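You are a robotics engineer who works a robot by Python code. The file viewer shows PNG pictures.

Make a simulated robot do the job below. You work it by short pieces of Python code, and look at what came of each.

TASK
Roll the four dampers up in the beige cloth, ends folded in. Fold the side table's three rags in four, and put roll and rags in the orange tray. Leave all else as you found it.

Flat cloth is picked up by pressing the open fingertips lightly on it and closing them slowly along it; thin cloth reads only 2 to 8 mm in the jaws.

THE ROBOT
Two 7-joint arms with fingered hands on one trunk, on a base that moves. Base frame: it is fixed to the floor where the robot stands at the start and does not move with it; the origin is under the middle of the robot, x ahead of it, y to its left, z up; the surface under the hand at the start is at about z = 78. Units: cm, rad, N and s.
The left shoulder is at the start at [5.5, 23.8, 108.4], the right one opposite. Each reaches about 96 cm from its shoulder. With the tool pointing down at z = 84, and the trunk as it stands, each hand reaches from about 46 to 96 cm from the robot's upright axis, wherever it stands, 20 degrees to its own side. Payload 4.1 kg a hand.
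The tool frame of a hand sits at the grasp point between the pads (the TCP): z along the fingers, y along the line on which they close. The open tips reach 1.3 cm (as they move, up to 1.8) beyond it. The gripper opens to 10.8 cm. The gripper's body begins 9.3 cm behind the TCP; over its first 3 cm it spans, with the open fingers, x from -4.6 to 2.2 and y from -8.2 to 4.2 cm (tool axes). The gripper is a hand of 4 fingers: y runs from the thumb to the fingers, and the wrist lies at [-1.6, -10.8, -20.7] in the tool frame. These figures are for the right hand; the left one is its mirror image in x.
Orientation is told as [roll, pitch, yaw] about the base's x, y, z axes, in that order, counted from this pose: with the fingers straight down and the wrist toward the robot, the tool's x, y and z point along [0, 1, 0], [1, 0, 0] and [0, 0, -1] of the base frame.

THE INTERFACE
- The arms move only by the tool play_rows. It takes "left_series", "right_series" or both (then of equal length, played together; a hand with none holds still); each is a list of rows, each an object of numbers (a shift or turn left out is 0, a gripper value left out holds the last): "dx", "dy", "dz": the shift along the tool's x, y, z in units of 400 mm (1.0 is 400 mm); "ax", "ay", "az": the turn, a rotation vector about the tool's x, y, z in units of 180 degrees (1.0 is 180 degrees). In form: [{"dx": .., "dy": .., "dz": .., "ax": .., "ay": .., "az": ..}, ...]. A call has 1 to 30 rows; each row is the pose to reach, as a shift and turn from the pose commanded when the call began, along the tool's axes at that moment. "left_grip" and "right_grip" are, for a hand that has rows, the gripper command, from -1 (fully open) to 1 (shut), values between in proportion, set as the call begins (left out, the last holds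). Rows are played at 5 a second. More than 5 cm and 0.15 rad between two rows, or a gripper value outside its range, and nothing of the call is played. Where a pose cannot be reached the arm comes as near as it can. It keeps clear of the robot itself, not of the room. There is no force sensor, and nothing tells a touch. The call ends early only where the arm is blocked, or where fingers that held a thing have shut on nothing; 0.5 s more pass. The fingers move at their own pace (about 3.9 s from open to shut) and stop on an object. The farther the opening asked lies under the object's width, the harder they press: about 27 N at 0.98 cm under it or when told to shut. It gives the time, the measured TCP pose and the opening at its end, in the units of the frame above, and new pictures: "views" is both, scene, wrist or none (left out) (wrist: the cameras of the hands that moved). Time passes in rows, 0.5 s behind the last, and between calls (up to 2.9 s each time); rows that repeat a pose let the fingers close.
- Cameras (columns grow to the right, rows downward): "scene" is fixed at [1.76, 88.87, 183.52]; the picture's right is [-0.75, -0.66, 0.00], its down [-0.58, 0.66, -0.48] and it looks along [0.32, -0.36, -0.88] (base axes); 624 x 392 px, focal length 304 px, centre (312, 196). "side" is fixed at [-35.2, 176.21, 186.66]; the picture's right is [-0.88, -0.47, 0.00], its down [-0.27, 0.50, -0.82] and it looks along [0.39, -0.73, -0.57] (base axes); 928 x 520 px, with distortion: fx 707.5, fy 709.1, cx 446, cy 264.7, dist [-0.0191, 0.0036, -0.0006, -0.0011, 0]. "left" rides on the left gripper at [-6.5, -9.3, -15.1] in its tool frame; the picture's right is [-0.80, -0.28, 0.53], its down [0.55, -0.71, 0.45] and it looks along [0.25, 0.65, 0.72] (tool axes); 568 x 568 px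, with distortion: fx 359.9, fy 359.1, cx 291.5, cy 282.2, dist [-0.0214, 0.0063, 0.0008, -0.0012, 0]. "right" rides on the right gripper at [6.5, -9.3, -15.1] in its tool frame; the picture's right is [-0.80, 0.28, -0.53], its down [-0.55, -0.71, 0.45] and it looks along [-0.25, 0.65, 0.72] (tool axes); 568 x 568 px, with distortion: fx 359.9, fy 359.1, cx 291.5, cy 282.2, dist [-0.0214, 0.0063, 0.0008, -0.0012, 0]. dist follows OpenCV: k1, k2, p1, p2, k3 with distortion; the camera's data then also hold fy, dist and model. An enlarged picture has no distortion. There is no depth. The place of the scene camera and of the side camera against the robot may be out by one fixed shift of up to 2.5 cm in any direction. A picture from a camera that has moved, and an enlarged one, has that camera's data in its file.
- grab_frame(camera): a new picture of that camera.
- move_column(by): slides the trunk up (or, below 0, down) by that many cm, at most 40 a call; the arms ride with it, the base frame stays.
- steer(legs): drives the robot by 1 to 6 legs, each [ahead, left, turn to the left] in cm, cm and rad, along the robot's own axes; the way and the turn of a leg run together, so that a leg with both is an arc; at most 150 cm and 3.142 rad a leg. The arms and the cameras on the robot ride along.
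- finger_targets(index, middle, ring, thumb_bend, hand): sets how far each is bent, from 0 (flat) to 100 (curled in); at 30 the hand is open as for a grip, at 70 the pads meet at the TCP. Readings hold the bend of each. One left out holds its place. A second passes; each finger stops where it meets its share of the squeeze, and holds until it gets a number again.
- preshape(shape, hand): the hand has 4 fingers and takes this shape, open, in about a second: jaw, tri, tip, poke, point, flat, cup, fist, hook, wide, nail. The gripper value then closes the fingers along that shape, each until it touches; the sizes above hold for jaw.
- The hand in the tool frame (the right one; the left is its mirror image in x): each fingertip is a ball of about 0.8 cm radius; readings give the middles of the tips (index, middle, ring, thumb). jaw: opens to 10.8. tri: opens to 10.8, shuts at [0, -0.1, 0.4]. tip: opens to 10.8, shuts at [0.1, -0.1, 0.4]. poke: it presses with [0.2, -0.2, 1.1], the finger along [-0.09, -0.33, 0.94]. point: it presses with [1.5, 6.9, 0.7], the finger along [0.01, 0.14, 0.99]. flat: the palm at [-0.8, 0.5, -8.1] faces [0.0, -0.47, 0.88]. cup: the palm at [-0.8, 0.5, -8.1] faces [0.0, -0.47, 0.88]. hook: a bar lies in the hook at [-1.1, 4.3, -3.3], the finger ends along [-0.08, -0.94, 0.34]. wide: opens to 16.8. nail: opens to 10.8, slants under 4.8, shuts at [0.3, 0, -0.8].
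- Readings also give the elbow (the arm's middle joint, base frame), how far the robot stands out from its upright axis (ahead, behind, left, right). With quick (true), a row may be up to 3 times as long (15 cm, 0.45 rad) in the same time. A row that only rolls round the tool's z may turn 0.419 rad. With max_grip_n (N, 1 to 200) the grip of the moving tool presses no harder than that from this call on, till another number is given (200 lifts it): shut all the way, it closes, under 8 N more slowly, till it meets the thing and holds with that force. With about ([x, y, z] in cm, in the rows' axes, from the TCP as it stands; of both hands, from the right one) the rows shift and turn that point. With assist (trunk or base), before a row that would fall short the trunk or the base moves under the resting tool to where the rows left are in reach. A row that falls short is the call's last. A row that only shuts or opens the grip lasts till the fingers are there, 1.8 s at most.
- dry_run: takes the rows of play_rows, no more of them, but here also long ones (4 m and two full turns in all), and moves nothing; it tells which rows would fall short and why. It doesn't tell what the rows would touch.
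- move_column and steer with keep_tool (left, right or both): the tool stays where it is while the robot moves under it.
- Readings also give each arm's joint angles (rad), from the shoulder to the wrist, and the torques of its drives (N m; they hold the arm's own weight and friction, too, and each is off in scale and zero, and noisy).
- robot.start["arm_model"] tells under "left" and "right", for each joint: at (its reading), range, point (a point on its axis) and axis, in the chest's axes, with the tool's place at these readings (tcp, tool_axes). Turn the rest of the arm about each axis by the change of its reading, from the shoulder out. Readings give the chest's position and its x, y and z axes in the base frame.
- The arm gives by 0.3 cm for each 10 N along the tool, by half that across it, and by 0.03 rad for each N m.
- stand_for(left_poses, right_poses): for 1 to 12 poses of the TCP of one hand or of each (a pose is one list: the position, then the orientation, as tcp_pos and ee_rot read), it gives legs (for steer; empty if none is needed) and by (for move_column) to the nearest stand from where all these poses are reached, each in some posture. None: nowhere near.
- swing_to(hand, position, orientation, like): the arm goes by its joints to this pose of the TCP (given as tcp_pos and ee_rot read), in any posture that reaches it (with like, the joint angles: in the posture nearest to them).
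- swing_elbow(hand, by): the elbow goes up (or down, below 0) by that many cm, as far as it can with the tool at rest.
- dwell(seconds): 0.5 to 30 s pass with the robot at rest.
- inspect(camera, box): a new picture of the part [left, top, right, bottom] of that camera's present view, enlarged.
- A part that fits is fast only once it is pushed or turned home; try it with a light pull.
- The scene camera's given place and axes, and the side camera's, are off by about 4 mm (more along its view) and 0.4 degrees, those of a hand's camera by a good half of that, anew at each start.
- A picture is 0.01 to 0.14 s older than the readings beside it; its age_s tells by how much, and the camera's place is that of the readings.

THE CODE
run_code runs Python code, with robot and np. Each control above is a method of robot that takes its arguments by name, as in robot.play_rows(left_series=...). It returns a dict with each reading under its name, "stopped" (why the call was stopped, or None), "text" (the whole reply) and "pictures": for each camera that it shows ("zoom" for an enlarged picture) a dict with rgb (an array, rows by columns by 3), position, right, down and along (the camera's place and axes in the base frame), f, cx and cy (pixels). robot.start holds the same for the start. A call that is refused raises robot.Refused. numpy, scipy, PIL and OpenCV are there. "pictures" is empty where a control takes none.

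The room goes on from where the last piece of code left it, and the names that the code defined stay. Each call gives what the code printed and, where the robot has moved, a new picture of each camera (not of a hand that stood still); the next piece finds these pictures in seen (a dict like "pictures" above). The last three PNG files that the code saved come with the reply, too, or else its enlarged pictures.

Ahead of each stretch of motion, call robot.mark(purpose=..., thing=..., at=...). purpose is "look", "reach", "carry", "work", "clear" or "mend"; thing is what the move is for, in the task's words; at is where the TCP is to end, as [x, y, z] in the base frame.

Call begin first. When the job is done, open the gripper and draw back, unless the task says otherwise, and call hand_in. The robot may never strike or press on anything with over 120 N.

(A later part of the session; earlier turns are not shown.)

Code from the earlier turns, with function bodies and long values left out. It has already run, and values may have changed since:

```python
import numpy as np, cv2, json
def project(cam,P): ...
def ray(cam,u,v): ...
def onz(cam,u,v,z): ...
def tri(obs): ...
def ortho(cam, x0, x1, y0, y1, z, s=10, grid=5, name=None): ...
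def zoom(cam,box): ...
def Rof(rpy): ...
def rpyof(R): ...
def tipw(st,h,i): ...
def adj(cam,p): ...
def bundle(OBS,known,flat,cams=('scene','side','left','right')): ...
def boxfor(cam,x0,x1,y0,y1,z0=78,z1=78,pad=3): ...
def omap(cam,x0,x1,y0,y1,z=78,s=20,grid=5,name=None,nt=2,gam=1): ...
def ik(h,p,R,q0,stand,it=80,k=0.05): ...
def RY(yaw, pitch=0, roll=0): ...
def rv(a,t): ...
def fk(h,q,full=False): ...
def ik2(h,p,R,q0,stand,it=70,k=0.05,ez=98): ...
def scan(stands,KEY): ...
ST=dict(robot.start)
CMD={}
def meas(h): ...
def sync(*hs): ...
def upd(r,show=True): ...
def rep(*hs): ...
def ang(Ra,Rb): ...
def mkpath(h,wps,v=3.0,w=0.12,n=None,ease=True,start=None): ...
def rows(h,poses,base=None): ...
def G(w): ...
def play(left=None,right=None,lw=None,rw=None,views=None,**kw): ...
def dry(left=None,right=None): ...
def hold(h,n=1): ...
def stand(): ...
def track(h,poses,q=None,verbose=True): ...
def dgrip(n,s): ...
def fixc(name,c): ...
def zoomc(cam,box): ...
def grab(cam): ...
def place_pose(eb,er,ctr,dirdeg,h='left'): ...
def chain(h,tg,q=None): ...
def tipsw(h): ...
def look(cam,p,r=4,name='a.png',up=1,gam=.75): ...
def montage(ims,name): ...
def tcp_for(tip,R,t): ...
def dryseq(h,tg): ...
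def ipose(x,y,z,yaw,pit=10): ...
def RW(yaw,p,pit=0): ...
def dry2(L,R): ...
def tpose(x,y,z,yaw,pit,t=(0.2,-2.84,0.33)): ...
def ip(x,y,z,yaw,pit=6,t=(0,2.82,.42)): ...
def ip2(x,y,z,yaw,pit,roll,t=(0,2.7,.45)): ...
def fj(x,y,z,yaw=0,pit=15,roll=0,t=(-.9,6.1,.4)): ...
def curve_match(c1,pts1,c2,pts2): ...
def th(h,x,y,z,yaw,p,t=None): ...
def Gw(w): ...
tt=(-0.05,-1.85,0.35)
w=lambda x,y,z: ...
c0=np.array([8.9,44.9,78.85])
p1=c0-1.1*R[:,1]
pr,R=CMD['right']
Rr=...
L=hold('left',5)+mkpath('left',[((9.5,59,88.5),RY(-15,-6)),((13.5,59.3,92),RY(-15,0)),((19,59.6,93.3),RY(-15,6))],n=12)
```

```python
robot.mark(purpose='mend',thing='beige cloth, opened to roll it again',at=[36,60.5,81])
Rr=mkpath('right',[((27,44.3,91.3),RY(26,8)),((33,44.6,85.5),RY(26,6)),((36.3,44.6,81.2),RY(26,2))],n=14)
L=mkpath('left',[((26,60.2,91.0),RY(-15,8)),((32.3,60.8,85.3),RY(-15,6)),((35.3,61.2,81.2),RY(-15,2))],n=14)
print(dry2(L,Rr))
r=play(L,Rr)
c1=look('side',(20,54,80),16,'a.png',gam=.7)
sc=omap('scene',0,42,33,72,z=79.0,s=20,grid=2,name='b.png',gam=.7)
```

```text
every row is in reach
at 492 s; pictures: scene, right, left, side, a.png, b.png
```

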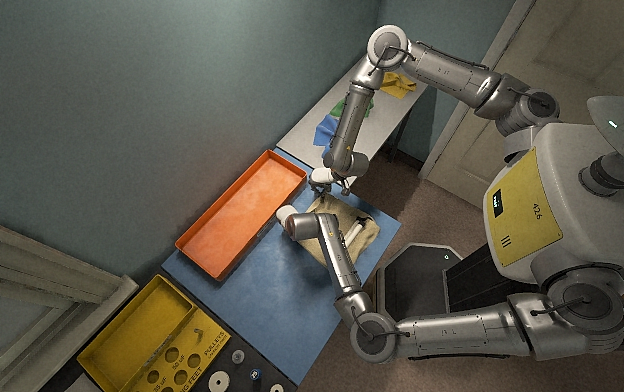

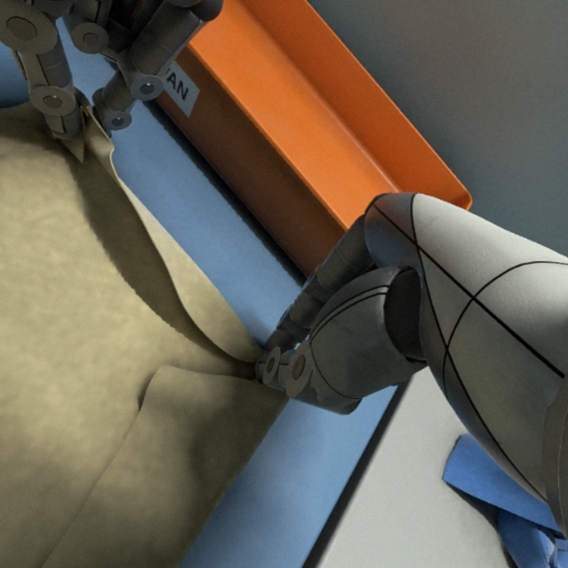

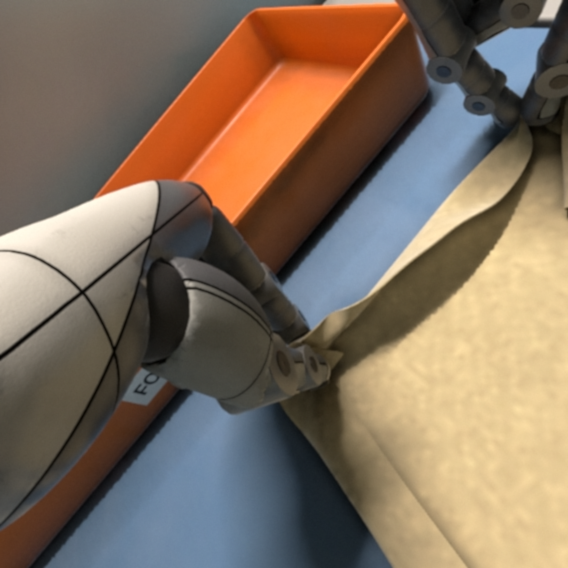

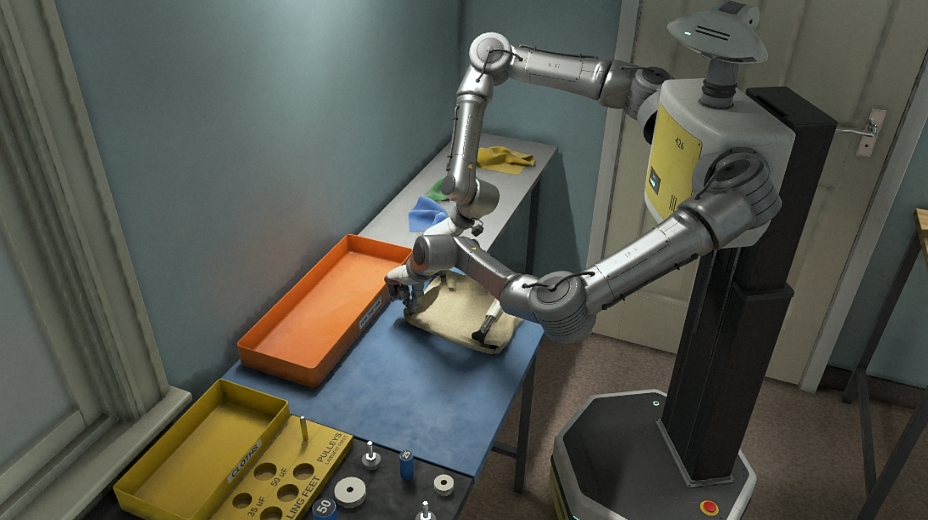

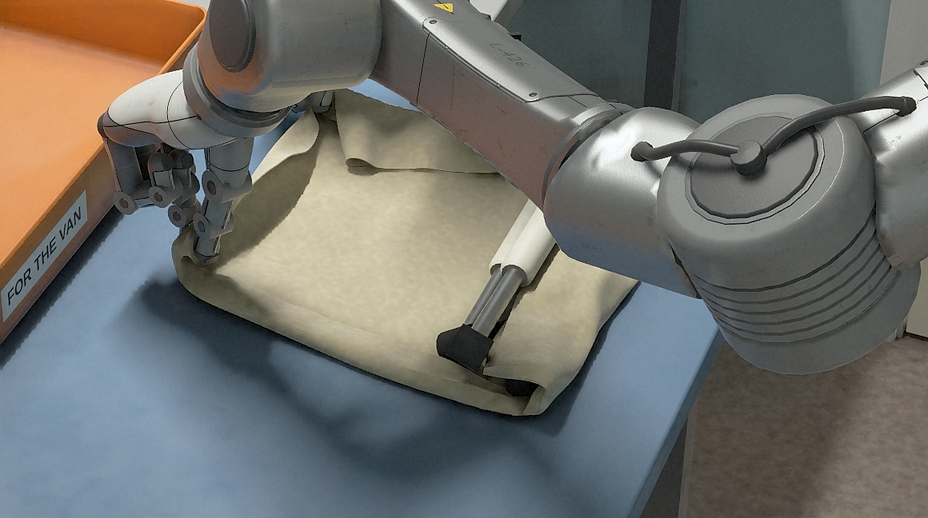

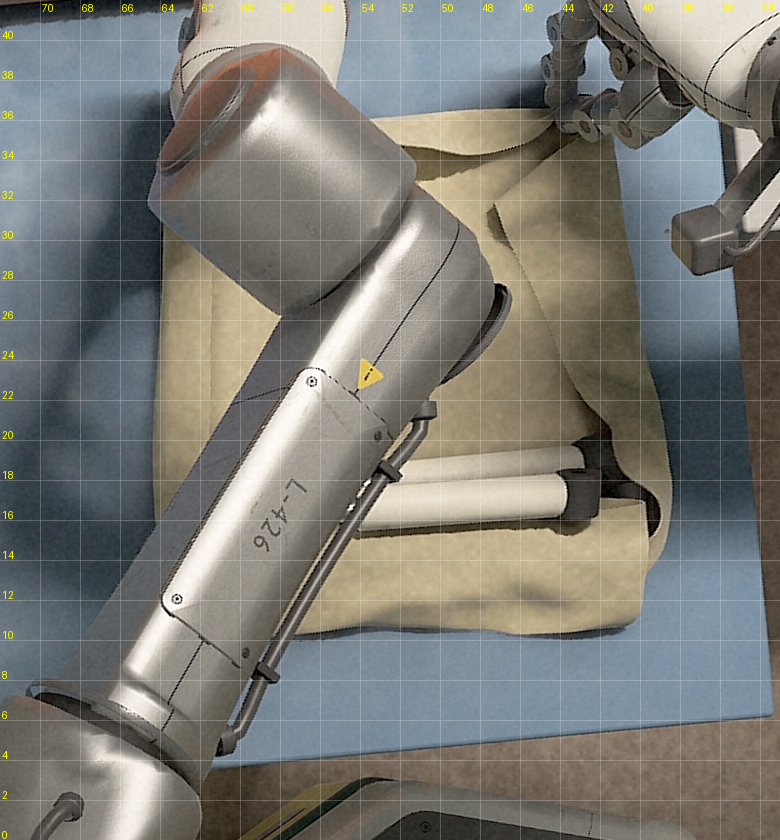

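```python
pl,Rl_=CMD['left'];pr,Rr_=CMD['right']
L=[(pl+[0.1*i,0.1*i,0],Rl_) for i in range(5)];Rr=[(pr+[0.1*i,-0.1*i,0],Rr_) for i in range(5)]
L+=mkpath('left',[(pl+[0,0.5,4],Rl_),((25,57,88.5),RY(-5,0)),((17,52,88.5),RY(4,0))],start=L[-1],n=14)
Rr+=mkpath('right',[(pr+[0,-0.5,4],Rr_),((31,35,90),RY(30,2)),((27,31,91),RY(35,2))],start=Rr[-1],n=14)
print(dry2(L,Rr))
r=play(L,Rr,lw=3.4,rw=3.4)
r=upd(robot.preshape(shape='jaw',hand='left'))
c1=look('left',(16,52,80),12,'a.png',gam=.7)
c2=look('right',(16,50,80),12,'b.png',gam=.7)
c3=look('side',(16,52,80),14,'c.png',gam=.7)
```

```text
every row is in reach
at 499 s; pictures: scene, right, left, side, a.png, b.png, c.png
```

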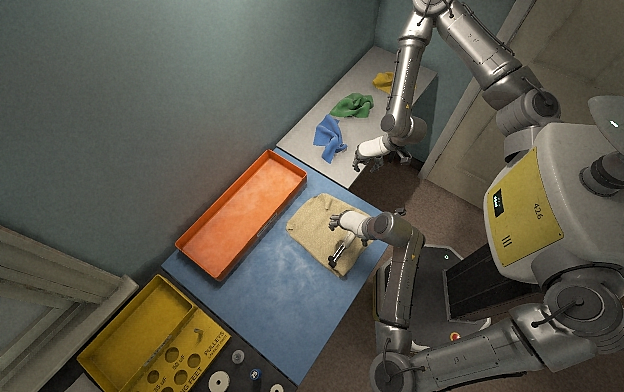

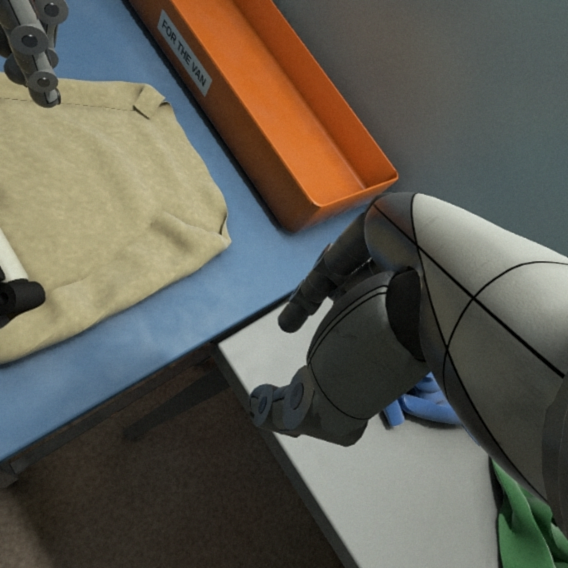

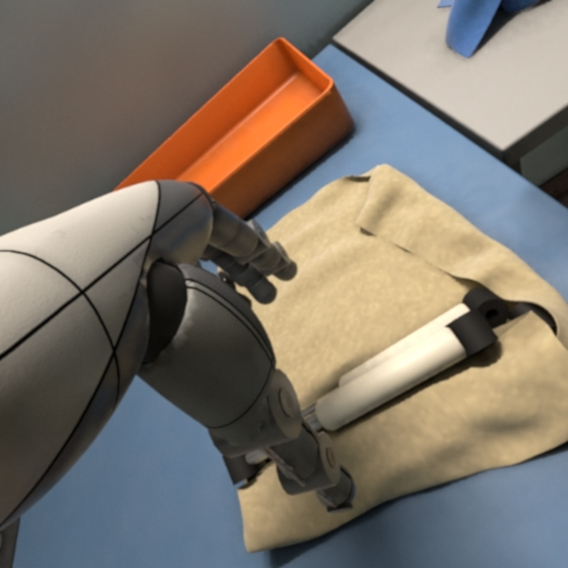

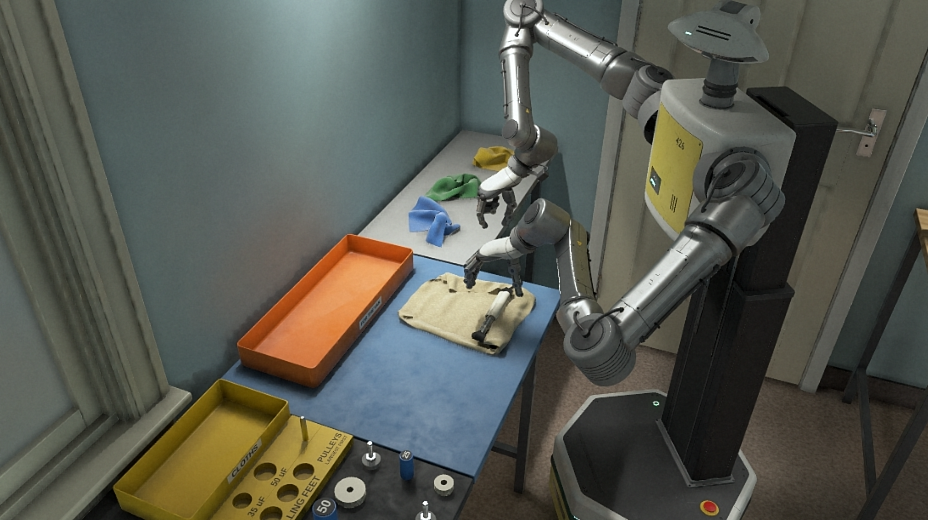

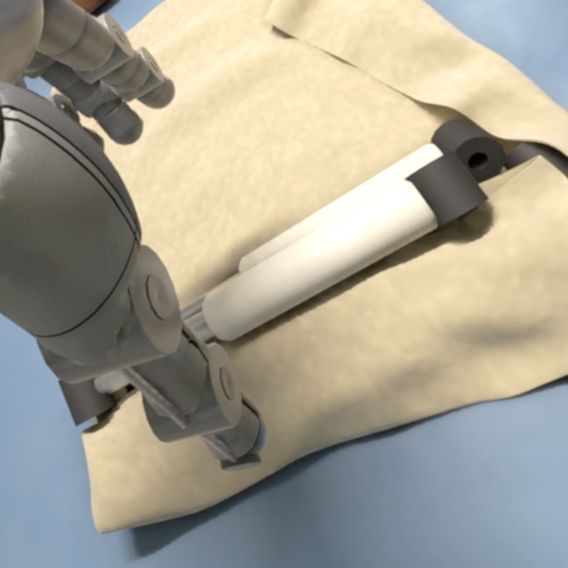

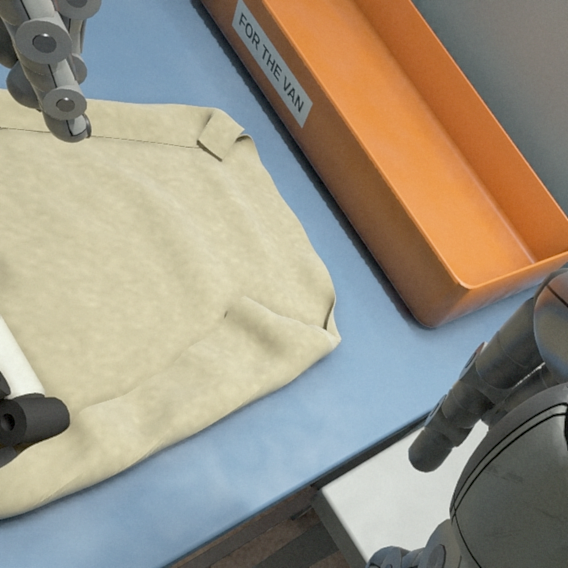

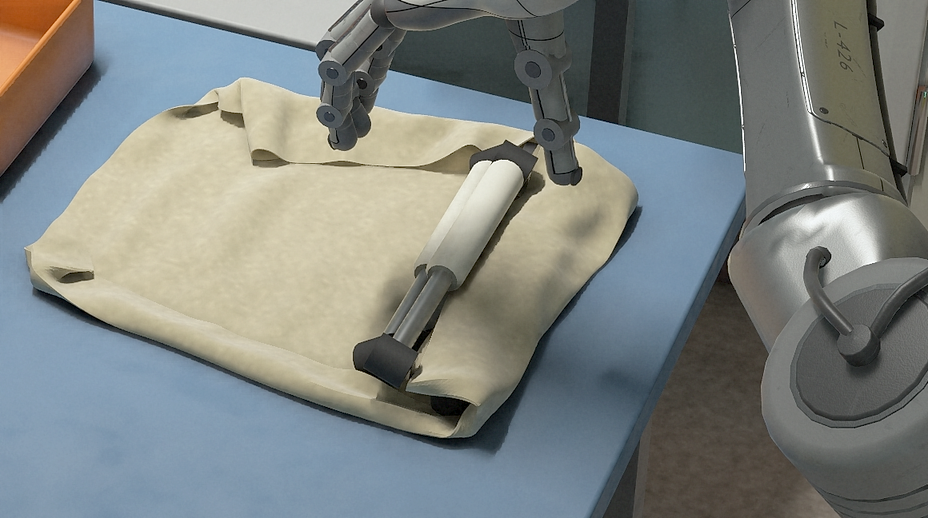

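```python
print('4 right',tri([(c1,423,203),(c3,508,174)]))
print('4 left',tri([(c1,218,316),(c3,443,280)]))
print('3 left',onz(c3,427,277,79.1),'3 right eye',onz(c1,470,150,79.1))
for z in (79.1,81):
    sc=omap('scene',6,24,36,68,z=z,s=28,grid=2,name='a.png' if z<80 else 'b.png',gam=.7)
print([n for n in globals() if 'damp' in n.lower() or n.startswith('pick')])
```

```text
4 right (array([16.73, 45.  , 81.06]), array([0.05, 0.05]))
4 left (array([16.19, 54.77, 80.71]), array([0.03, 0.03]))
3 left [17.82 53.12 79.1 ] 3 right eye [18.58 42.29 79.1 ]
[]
at 499 s; pictures: a.png, b.png
```

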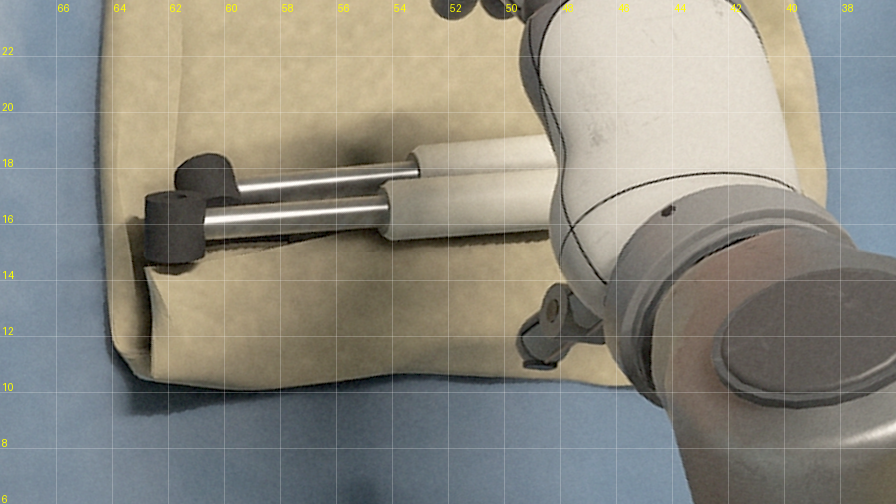

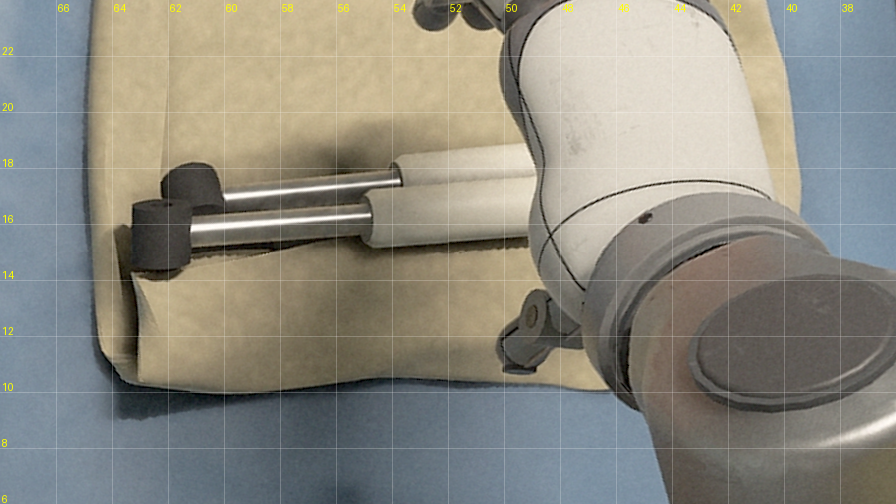

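```python
robot.mark(purpose='mend',thing='damper, taken off the cloth',at=[16.4,51,81.65])
R=RY(3.3,0,-3)
r=play(mkpath('left',[((16.4,51.1,84),R),((16.4,51.1,81.65),R)],n=9),lw=4.5)
r=play(hold('left',4),lw=0,max_grip_n=18)
rep('left');print([tipw(ST,'left',i) for i in range(4)])
tq0=np.array(ST['left_joint torques'])
c1=look('left',(16,52,80),8,'a.png',gam=.7)
```

```text
left [16.26 51.12 81.63] cmd [16.4  51.1  81.65] rpy [-2.92  0.23  3.38] w 1.5 elb [-18.8, 76.8, 98.4] 
   tips [[-1.0, 1.54, 0.52], [0.93, 1.56, 0.3], [2.81, 1.58, 0.07], [0.02, -1.67, 0.3]] 
   q [0.716, 0.541, -1.335, 2.138, 0.246, -1.318, 1.143] tq [16.61, 2.3, 5.91, 7.13, -1.83, 0.55, 0.0]
[array([17.86, 50.19, 81.16]), array([17.76, 52.12, 81.28]), array([17.67, 54.01, 81.41]), array([14.59, 51.03, 81.34])]
at 504 s; pictures: scene, left, side, a.png
```

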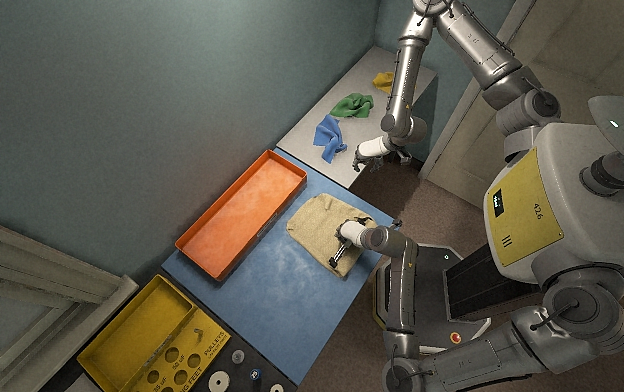

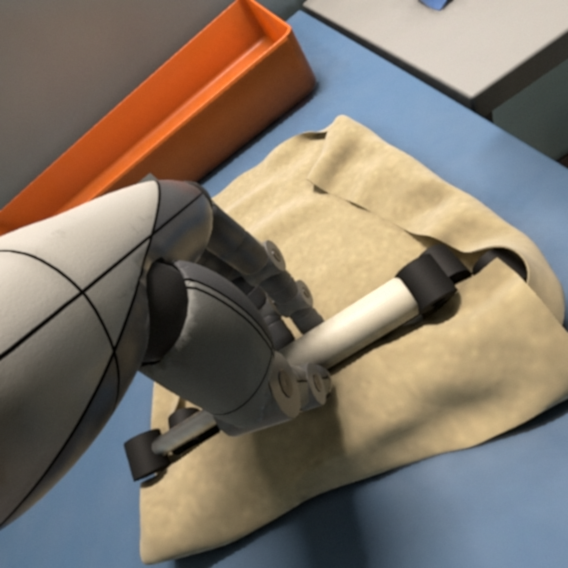

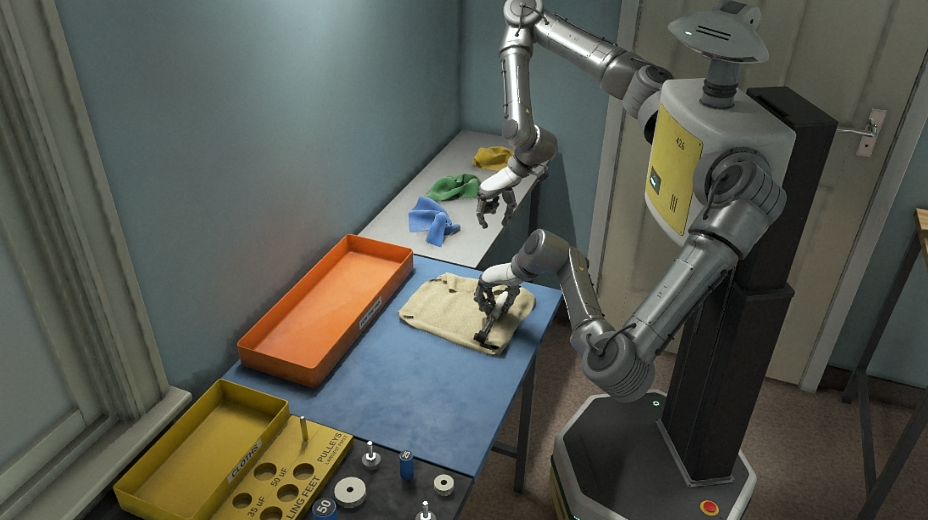

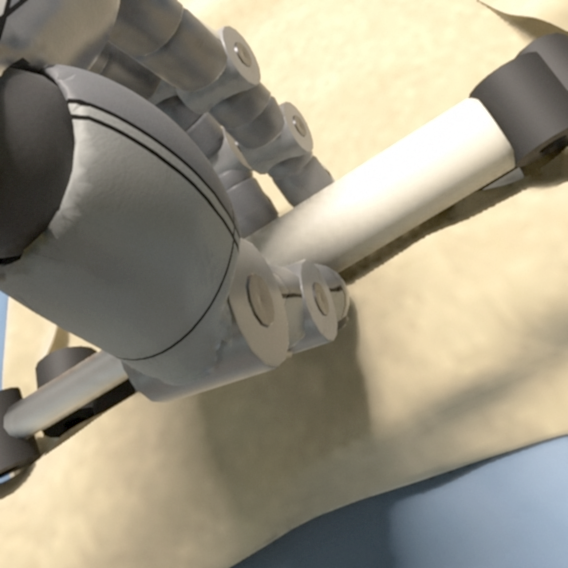

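```python
p=CMD['left'][0]
r=play(mkpath('left',[(p+[0.2,0.3,2.2],R)],n=5))
print(ST['left_width'])
if ST['left_width']>1.2 and not r['stopped']:
    P=mkpath('left',[((20,62,84.5),R),((27,79,83),RY(3.3,0,-4)),((28.5,83,81.0),RY(3.3,0,-5))],v=3)
    r=play(P)
rep('left')
c1=look('side',(28,84,79),12,'a.png',gam=.7)
c2=look('side',(16,52,80),11,'b.png',gam=.7)
sc=omap('scene',6,24,36,68,z=79.1,s=28,grid=2,name='c.png',gam=.7)
```

```text
1.45
left [28.49 82.95 80.93] cmd [28.5 83.  81. ] rpy [-4.93  0.17  2.98] w 1.45 elb [-16.1, 83.2, 109.81] 
   tips [[-0.75, 1.48, 0.52], [0.93, 1.56, 0.3], [2.81, 1.49, 0.04], [0.02, -1.67, 0.3]] 
   q [0.997, 0.724, -1.218, 1.375, 1.094, -0.688, 0.382] tq [24.59, 6.79, 7.48, 2.65, -1.4, 1.16, -0.09]
at 509 s; pictures: scene, left, side, a.png, b.png, c.png
```

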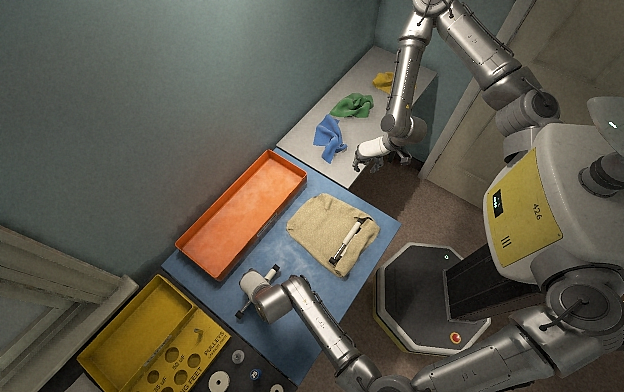

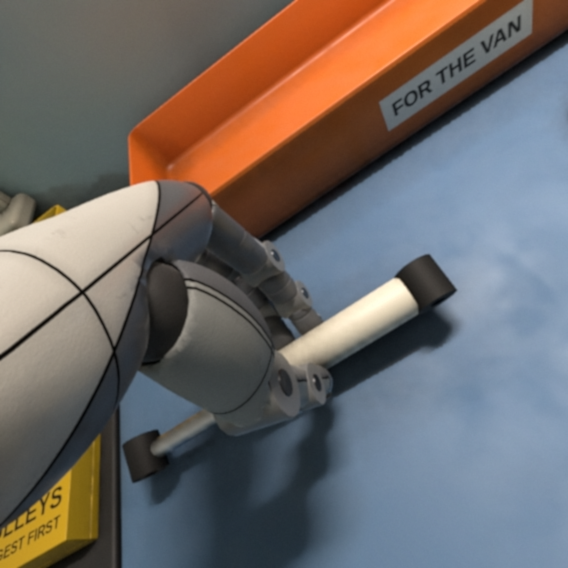

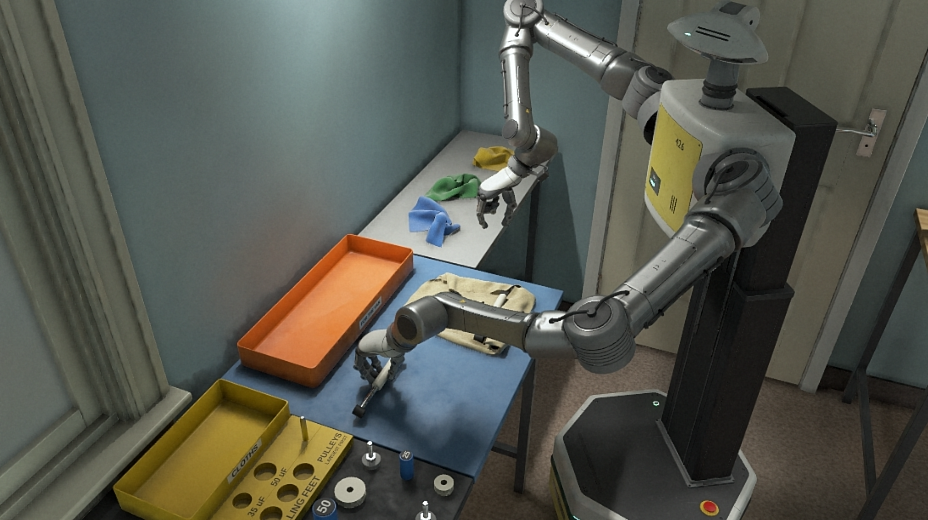

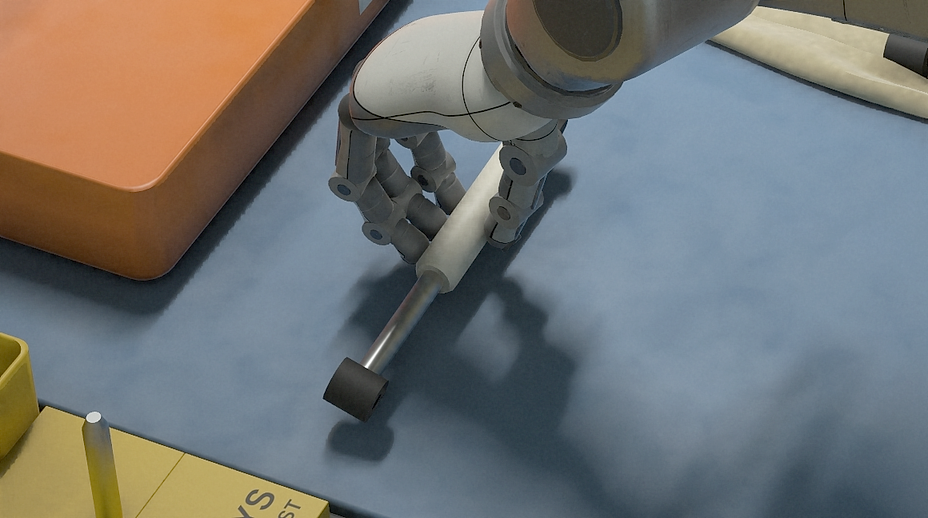

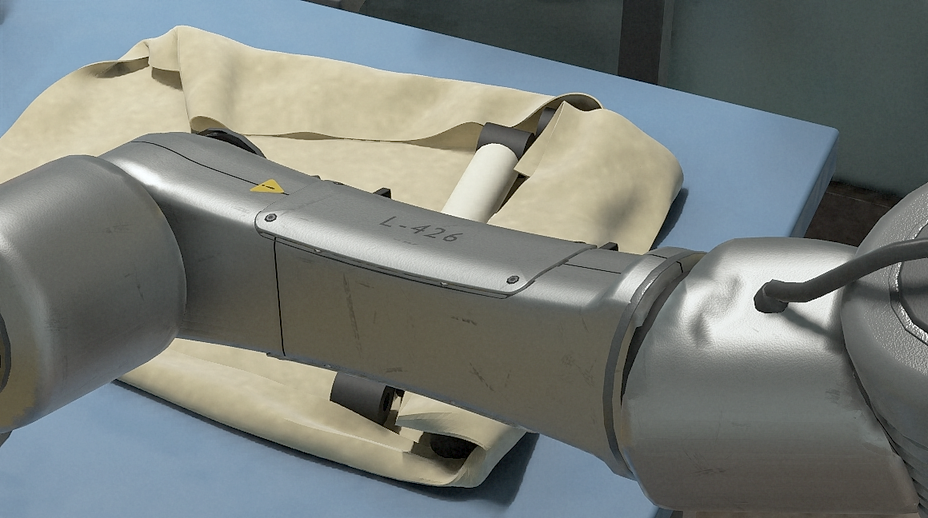

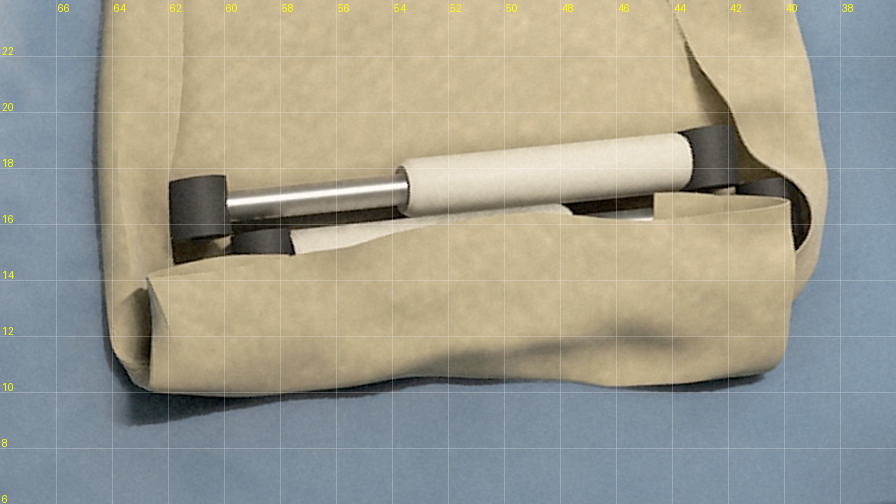

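```python
R0_=RY(3.3,0,-1.3)
r=play(mkpath('left',[((28.5,83,79.85),R0_)],n=4))
r=play(hold('left',2),lw=4.5)
R=RY(5.5,0,-3)
# thumb tip offset at opening 4.5
tt=(0.2,-3.0,0.3)
a=tcp_for((16.75,50.0,81.3),R,tt)
P=mkpath('left',[((28.5,82.5,83),R0_),((23,62,85),R),(a+[0,0.5,1.5],R),(a,R)],v=3.2)
r=play(P)
rep('left');print([tipw(ST,'left',i) for i in range(4)])
c1=look('left',(17,50,80),6,'a.png',gam=.7)
c2=look('side',(28,84,79),12,'b.png',gam=.7)
```

```text
left [19.66 49.99 81.59] cmd [19.75 50.1  81.61] rpy [-2.98  0.17  5.21] w 4.53 elb [-15.4, 75.6, 98.9] 
   tips [[-0.9, 2.97, 0.39], [0.96, 2.99, 0.32], [2.78, 3.0, -0.04], [0.28, -3.13, 0.27]] 
   q [0.778, 0.471, -1.347, 2.046, 0.271, -1.318, 1.19] tq [16.81, 2.01, 6.63, 6.47, -1.97, 0.52, -0.01]
[array([22.7 , 49.34, 81.24]), array([22.55, 51.2 , 81.21]), array([22.39, 53.03, 81.48]), array([16.52, 49.97, 81.32])]
at 516 s; pictures: scene, left, side, a.png, b.png
```

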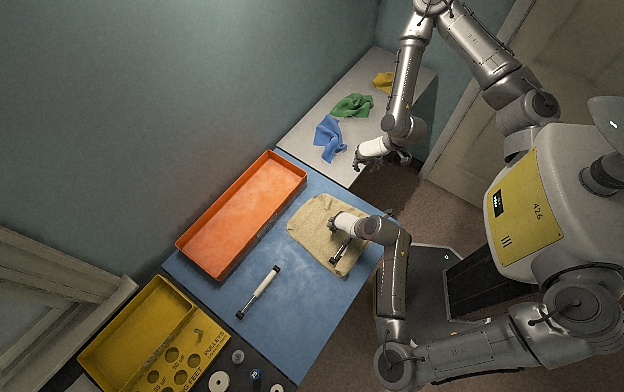

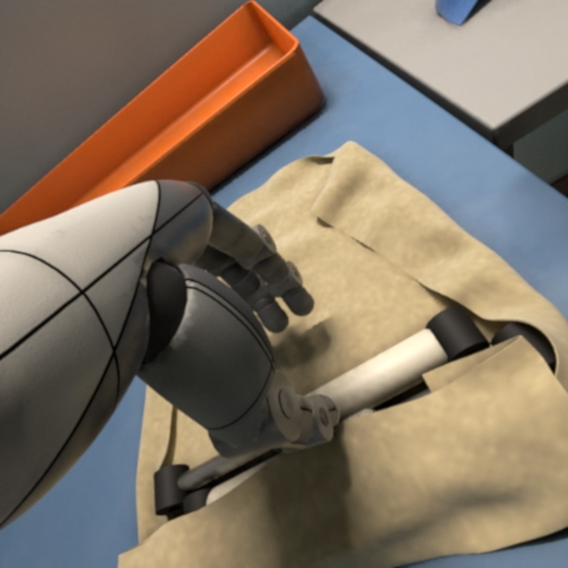

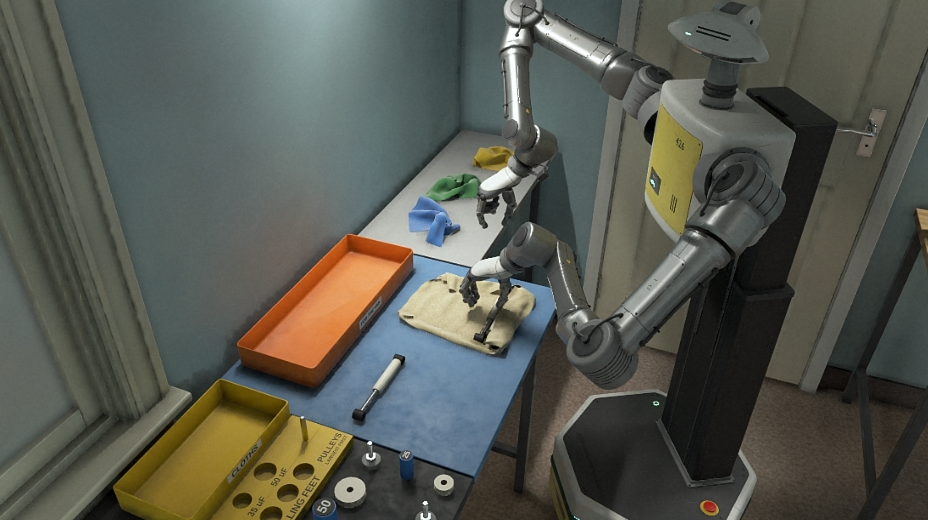

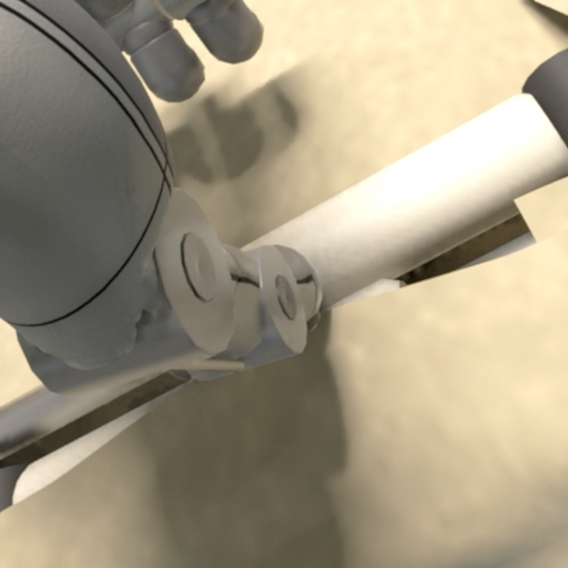

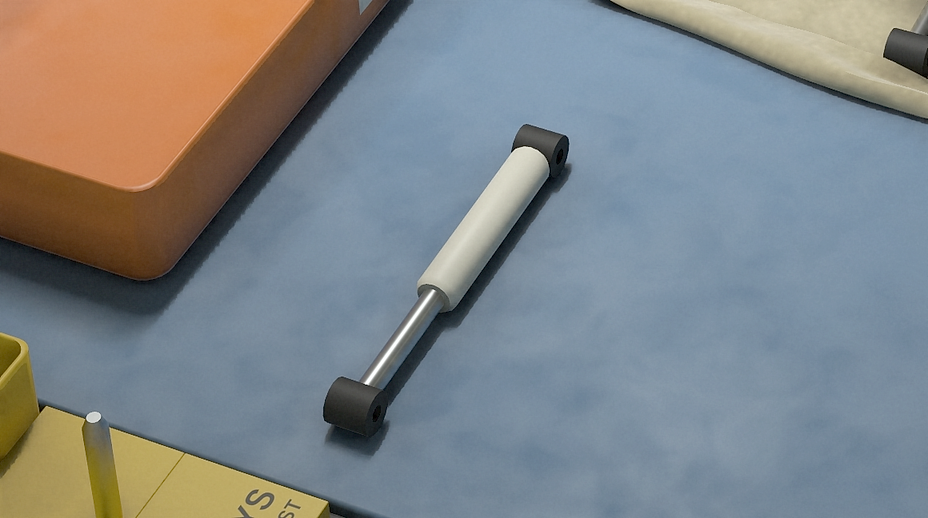

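```python
w=lambda x,y,z:(tcp_for((x+.2,y+.1,z),R,tt),R)
r=play(mkpath('left',[w(16.6,50,80.75),w(17.15,50.05,80.25),w(17.55,50.1,79.6),w(17.6,50.1,79.1)],n=9))
p=CMD['left'][0]
r=play(mkpath('left',[(p-1.15*R[:,1],R)],n=5,ease=False),lw=0,max_grip_n=18)
rep('left');print([tipw(ST,'left',i) for i in range(4)])
c1=look('left',(19,50,80),11,'a.png',gam=.7)
```

```text
left [19.55 50.11 79.45] cmd [19.66 50.19 79.41] rpy [-2.98  0.11  5.21] w 1.65 elb [-16.1, 75.3, 98.2] 
   tips [[-0.9, 1.3, 0.32], [1.0, 1.39, 0.53], [2.8, 1.63, 0.07], [0.09, -2.1, 0.32]] 
   q [0.756, 0.469, -1.372, 2.004, 0.236, -1.269, 1.194] tq [16.34, 1.66, 5.51, 6.26, -1.59, 0.34, -0.09]
[array([20.93, 49.32, 79.17]), array([20.84, 51.2 , 78.87]), array([20.92, 53.04, 79.23]), array([17.45, 49.99, 79.13])]
at 520 s; pictures: scene, left, side, a.png
```

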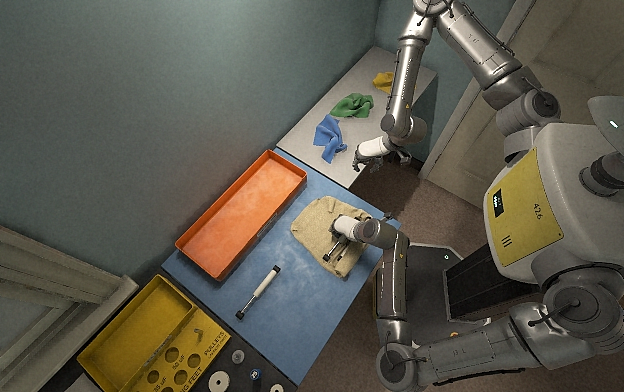

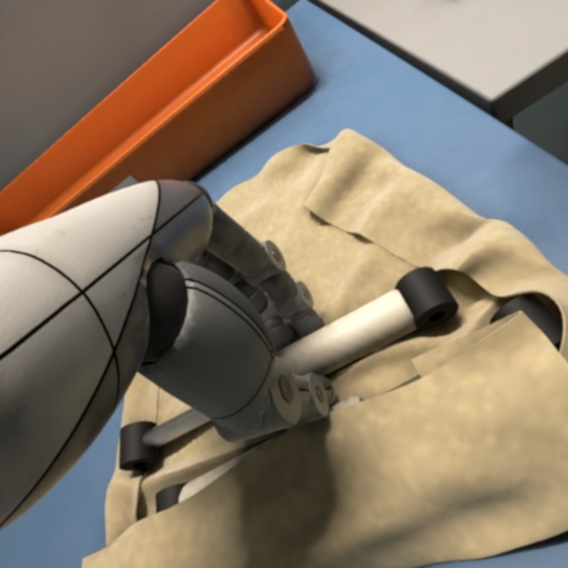

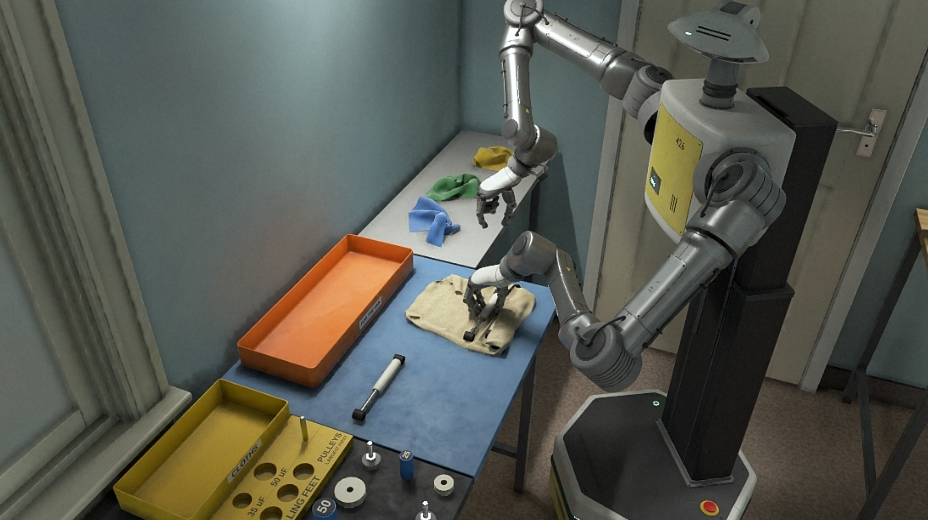

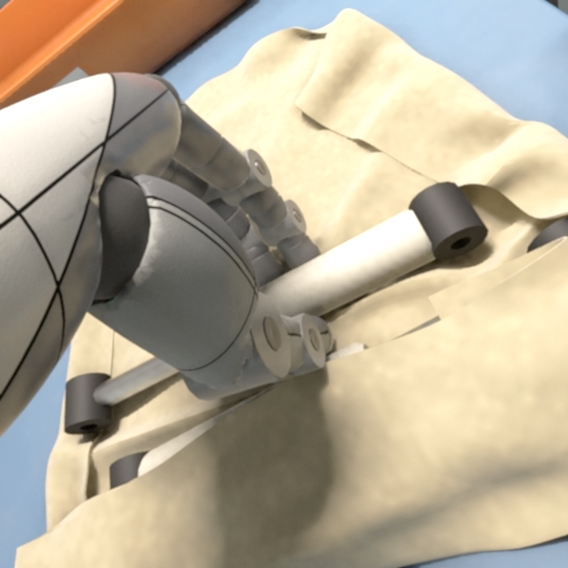

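```python
p=CMD['left'][0];R1=RY(3.3,0,-3)
L=mkpath('left',[(p+[0.2,0.5,3.2],R),((21,62,84),R),((23.4,79,83),R1),((23.6,83.3,80.6),R1),((23.6,83.3,79.42),R1)],v=2.8)
Rr=hold('right',6)+mkpath('right',[((17.5,42.5,86),RY(22,10))],n=len(L)-6)
print(len(L),dry2(L,Rr))
r=play(L,Rr)
rep('left')
c1=look('right',(16,46,80),7,'a.png',gam=.7)
sc=omap('scene',6,24,36,68,z=80.2,s=28,grid=2,name='c.png',gam=.7)
c2=look('side',(15,46,80),7,'b.png',gam=.7)
```

```text
17 every row is in reach
left [23.54 83.25 79.36] cmd [23.6  83.3  79.42] rpy [-2.98  0.23  2.92] w 1.27 elb [-20.8, 84.8, 109.3] 
   tips [[-0.75, 1.28, 0.57], [1.05, 1.33, 0.4], [2.7, 1.38, 0.06], [0.09, -1.78, 0.19]] 
   q [0.918, 0.826, -1.243, 1.529, 0.953, -0.665, 0.492] tq [22.42, 7.71, 7.48, 2.92, -1.27, 0.81, 0.05]
at 525 s; pictures: scene, right, left, side, a.png, c.png, b.png
```

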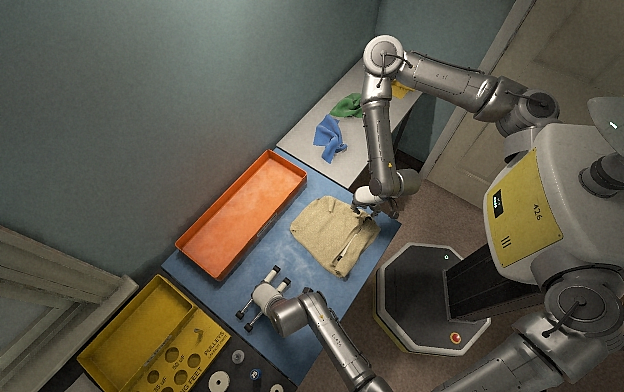

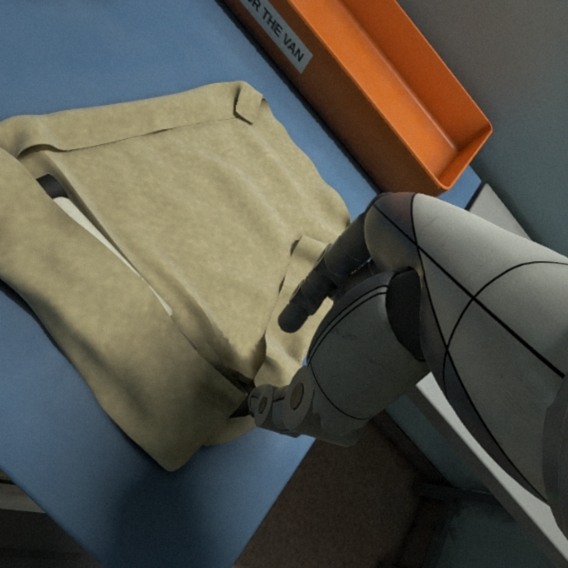

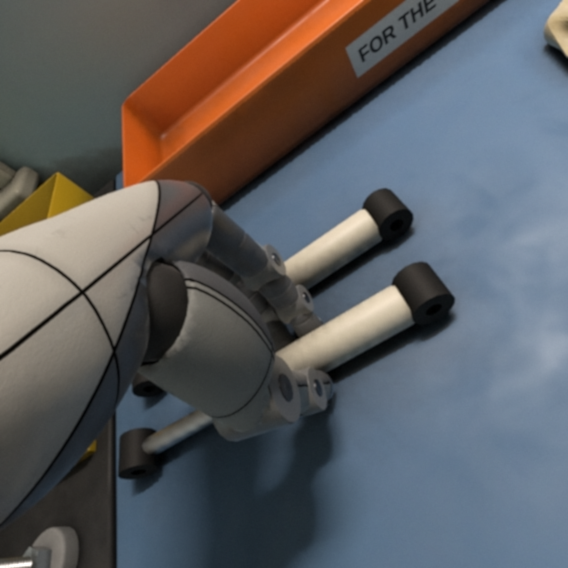

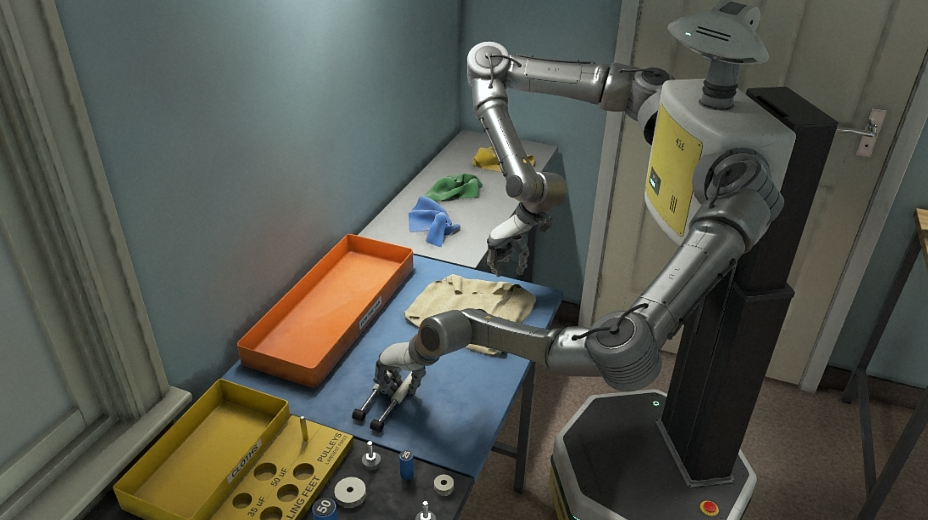

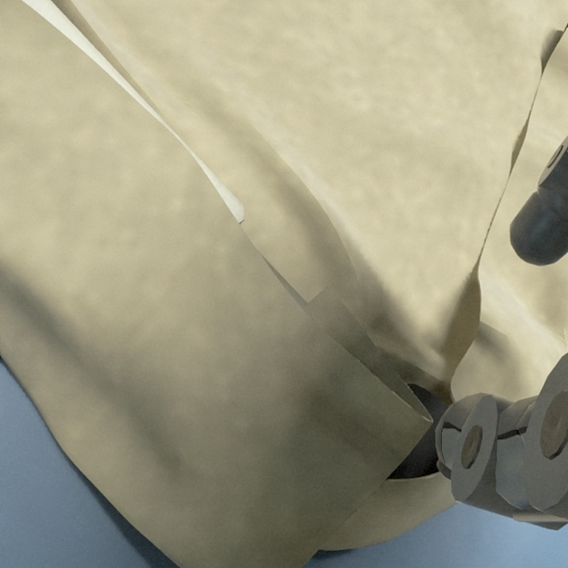

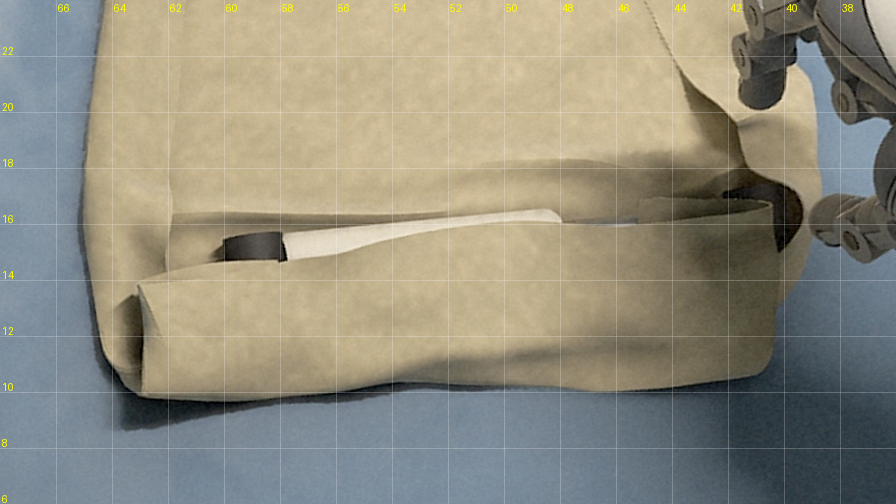

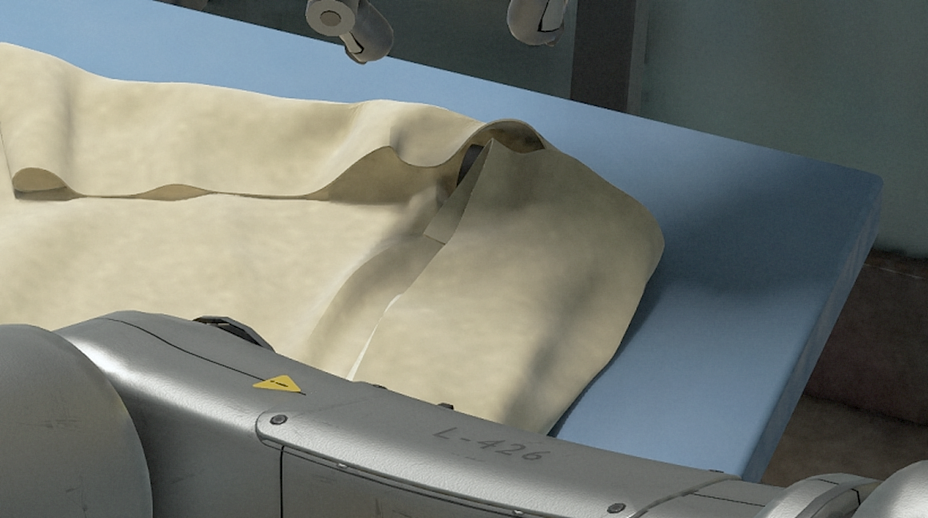

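```python
print('true corner',tri([(c1,326,287),(c2,424,234)]))
print('fold corner',tri([(c1,432,421),(c2,492,139)]))
curve_match(c1,[(100,85),(180,140),(245,228),(306,302),(370,365)],c2,[(350,385),(380,325),(410,285),(445,243),(465,200),(492,139)])
```

```text
true corner (array([16.73, 45.35, 80.08]), array([0.01, 0.01]))
fold corner (array([16.36, 41.23, 81.21]), array([0.03, 0.03]))
[14.43 51.59 83.38] [0. 0.]
[16.19 50.51 79.58] [0.03 0.03]
[15.99 47.72 80.18] [0.01 0.01]
[16.24 45.34 79.58] [0. 0.]
[17.17 42.8  77.68] [0. 0.]
at 525 s; pictures: none, as the robot has not moved
```

```python
R=RY(15,25);ti=(0.03,2.1,.42)
w=lambda x,y,z:(tcp_for((x,y+.15,z+.15),R,ti),R)
Rr=mkpath('right',[w(18.6,44.2,81.5),w(18.2,44.1,79.35),w(17.25,43.9,79.3),w(16.8,43.8,80.0),w(16.3,43.7,80.6)],n=16)
p,R1=CMD['left']
L=mkpath('left',[(p+[-0.6,0,0],R1)],n=3,ease=False)
L+=mkpath('left',[(p+[-0.8,-0.3,3.5],R1),((17,74,87),RY(0,0,-3))],start=L[-1],n=13)
print(dry2(L,Rr))
r=play(L,Rr,lw=3.2,rw=2.6)
print(tipsw('right'))
c1=look('right',(16,44,80),5,'a.png',gam=.7)
c2=look('side',(15,45,80),6,'b.png',gam=.7)
```

```text
every row is in reach
[array([16.25, 43.86, 80.91]), array([12.61, 42.7 , 82.69])]
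at 529 s; pictures: scene, right, left, side, a.png, b.png
```

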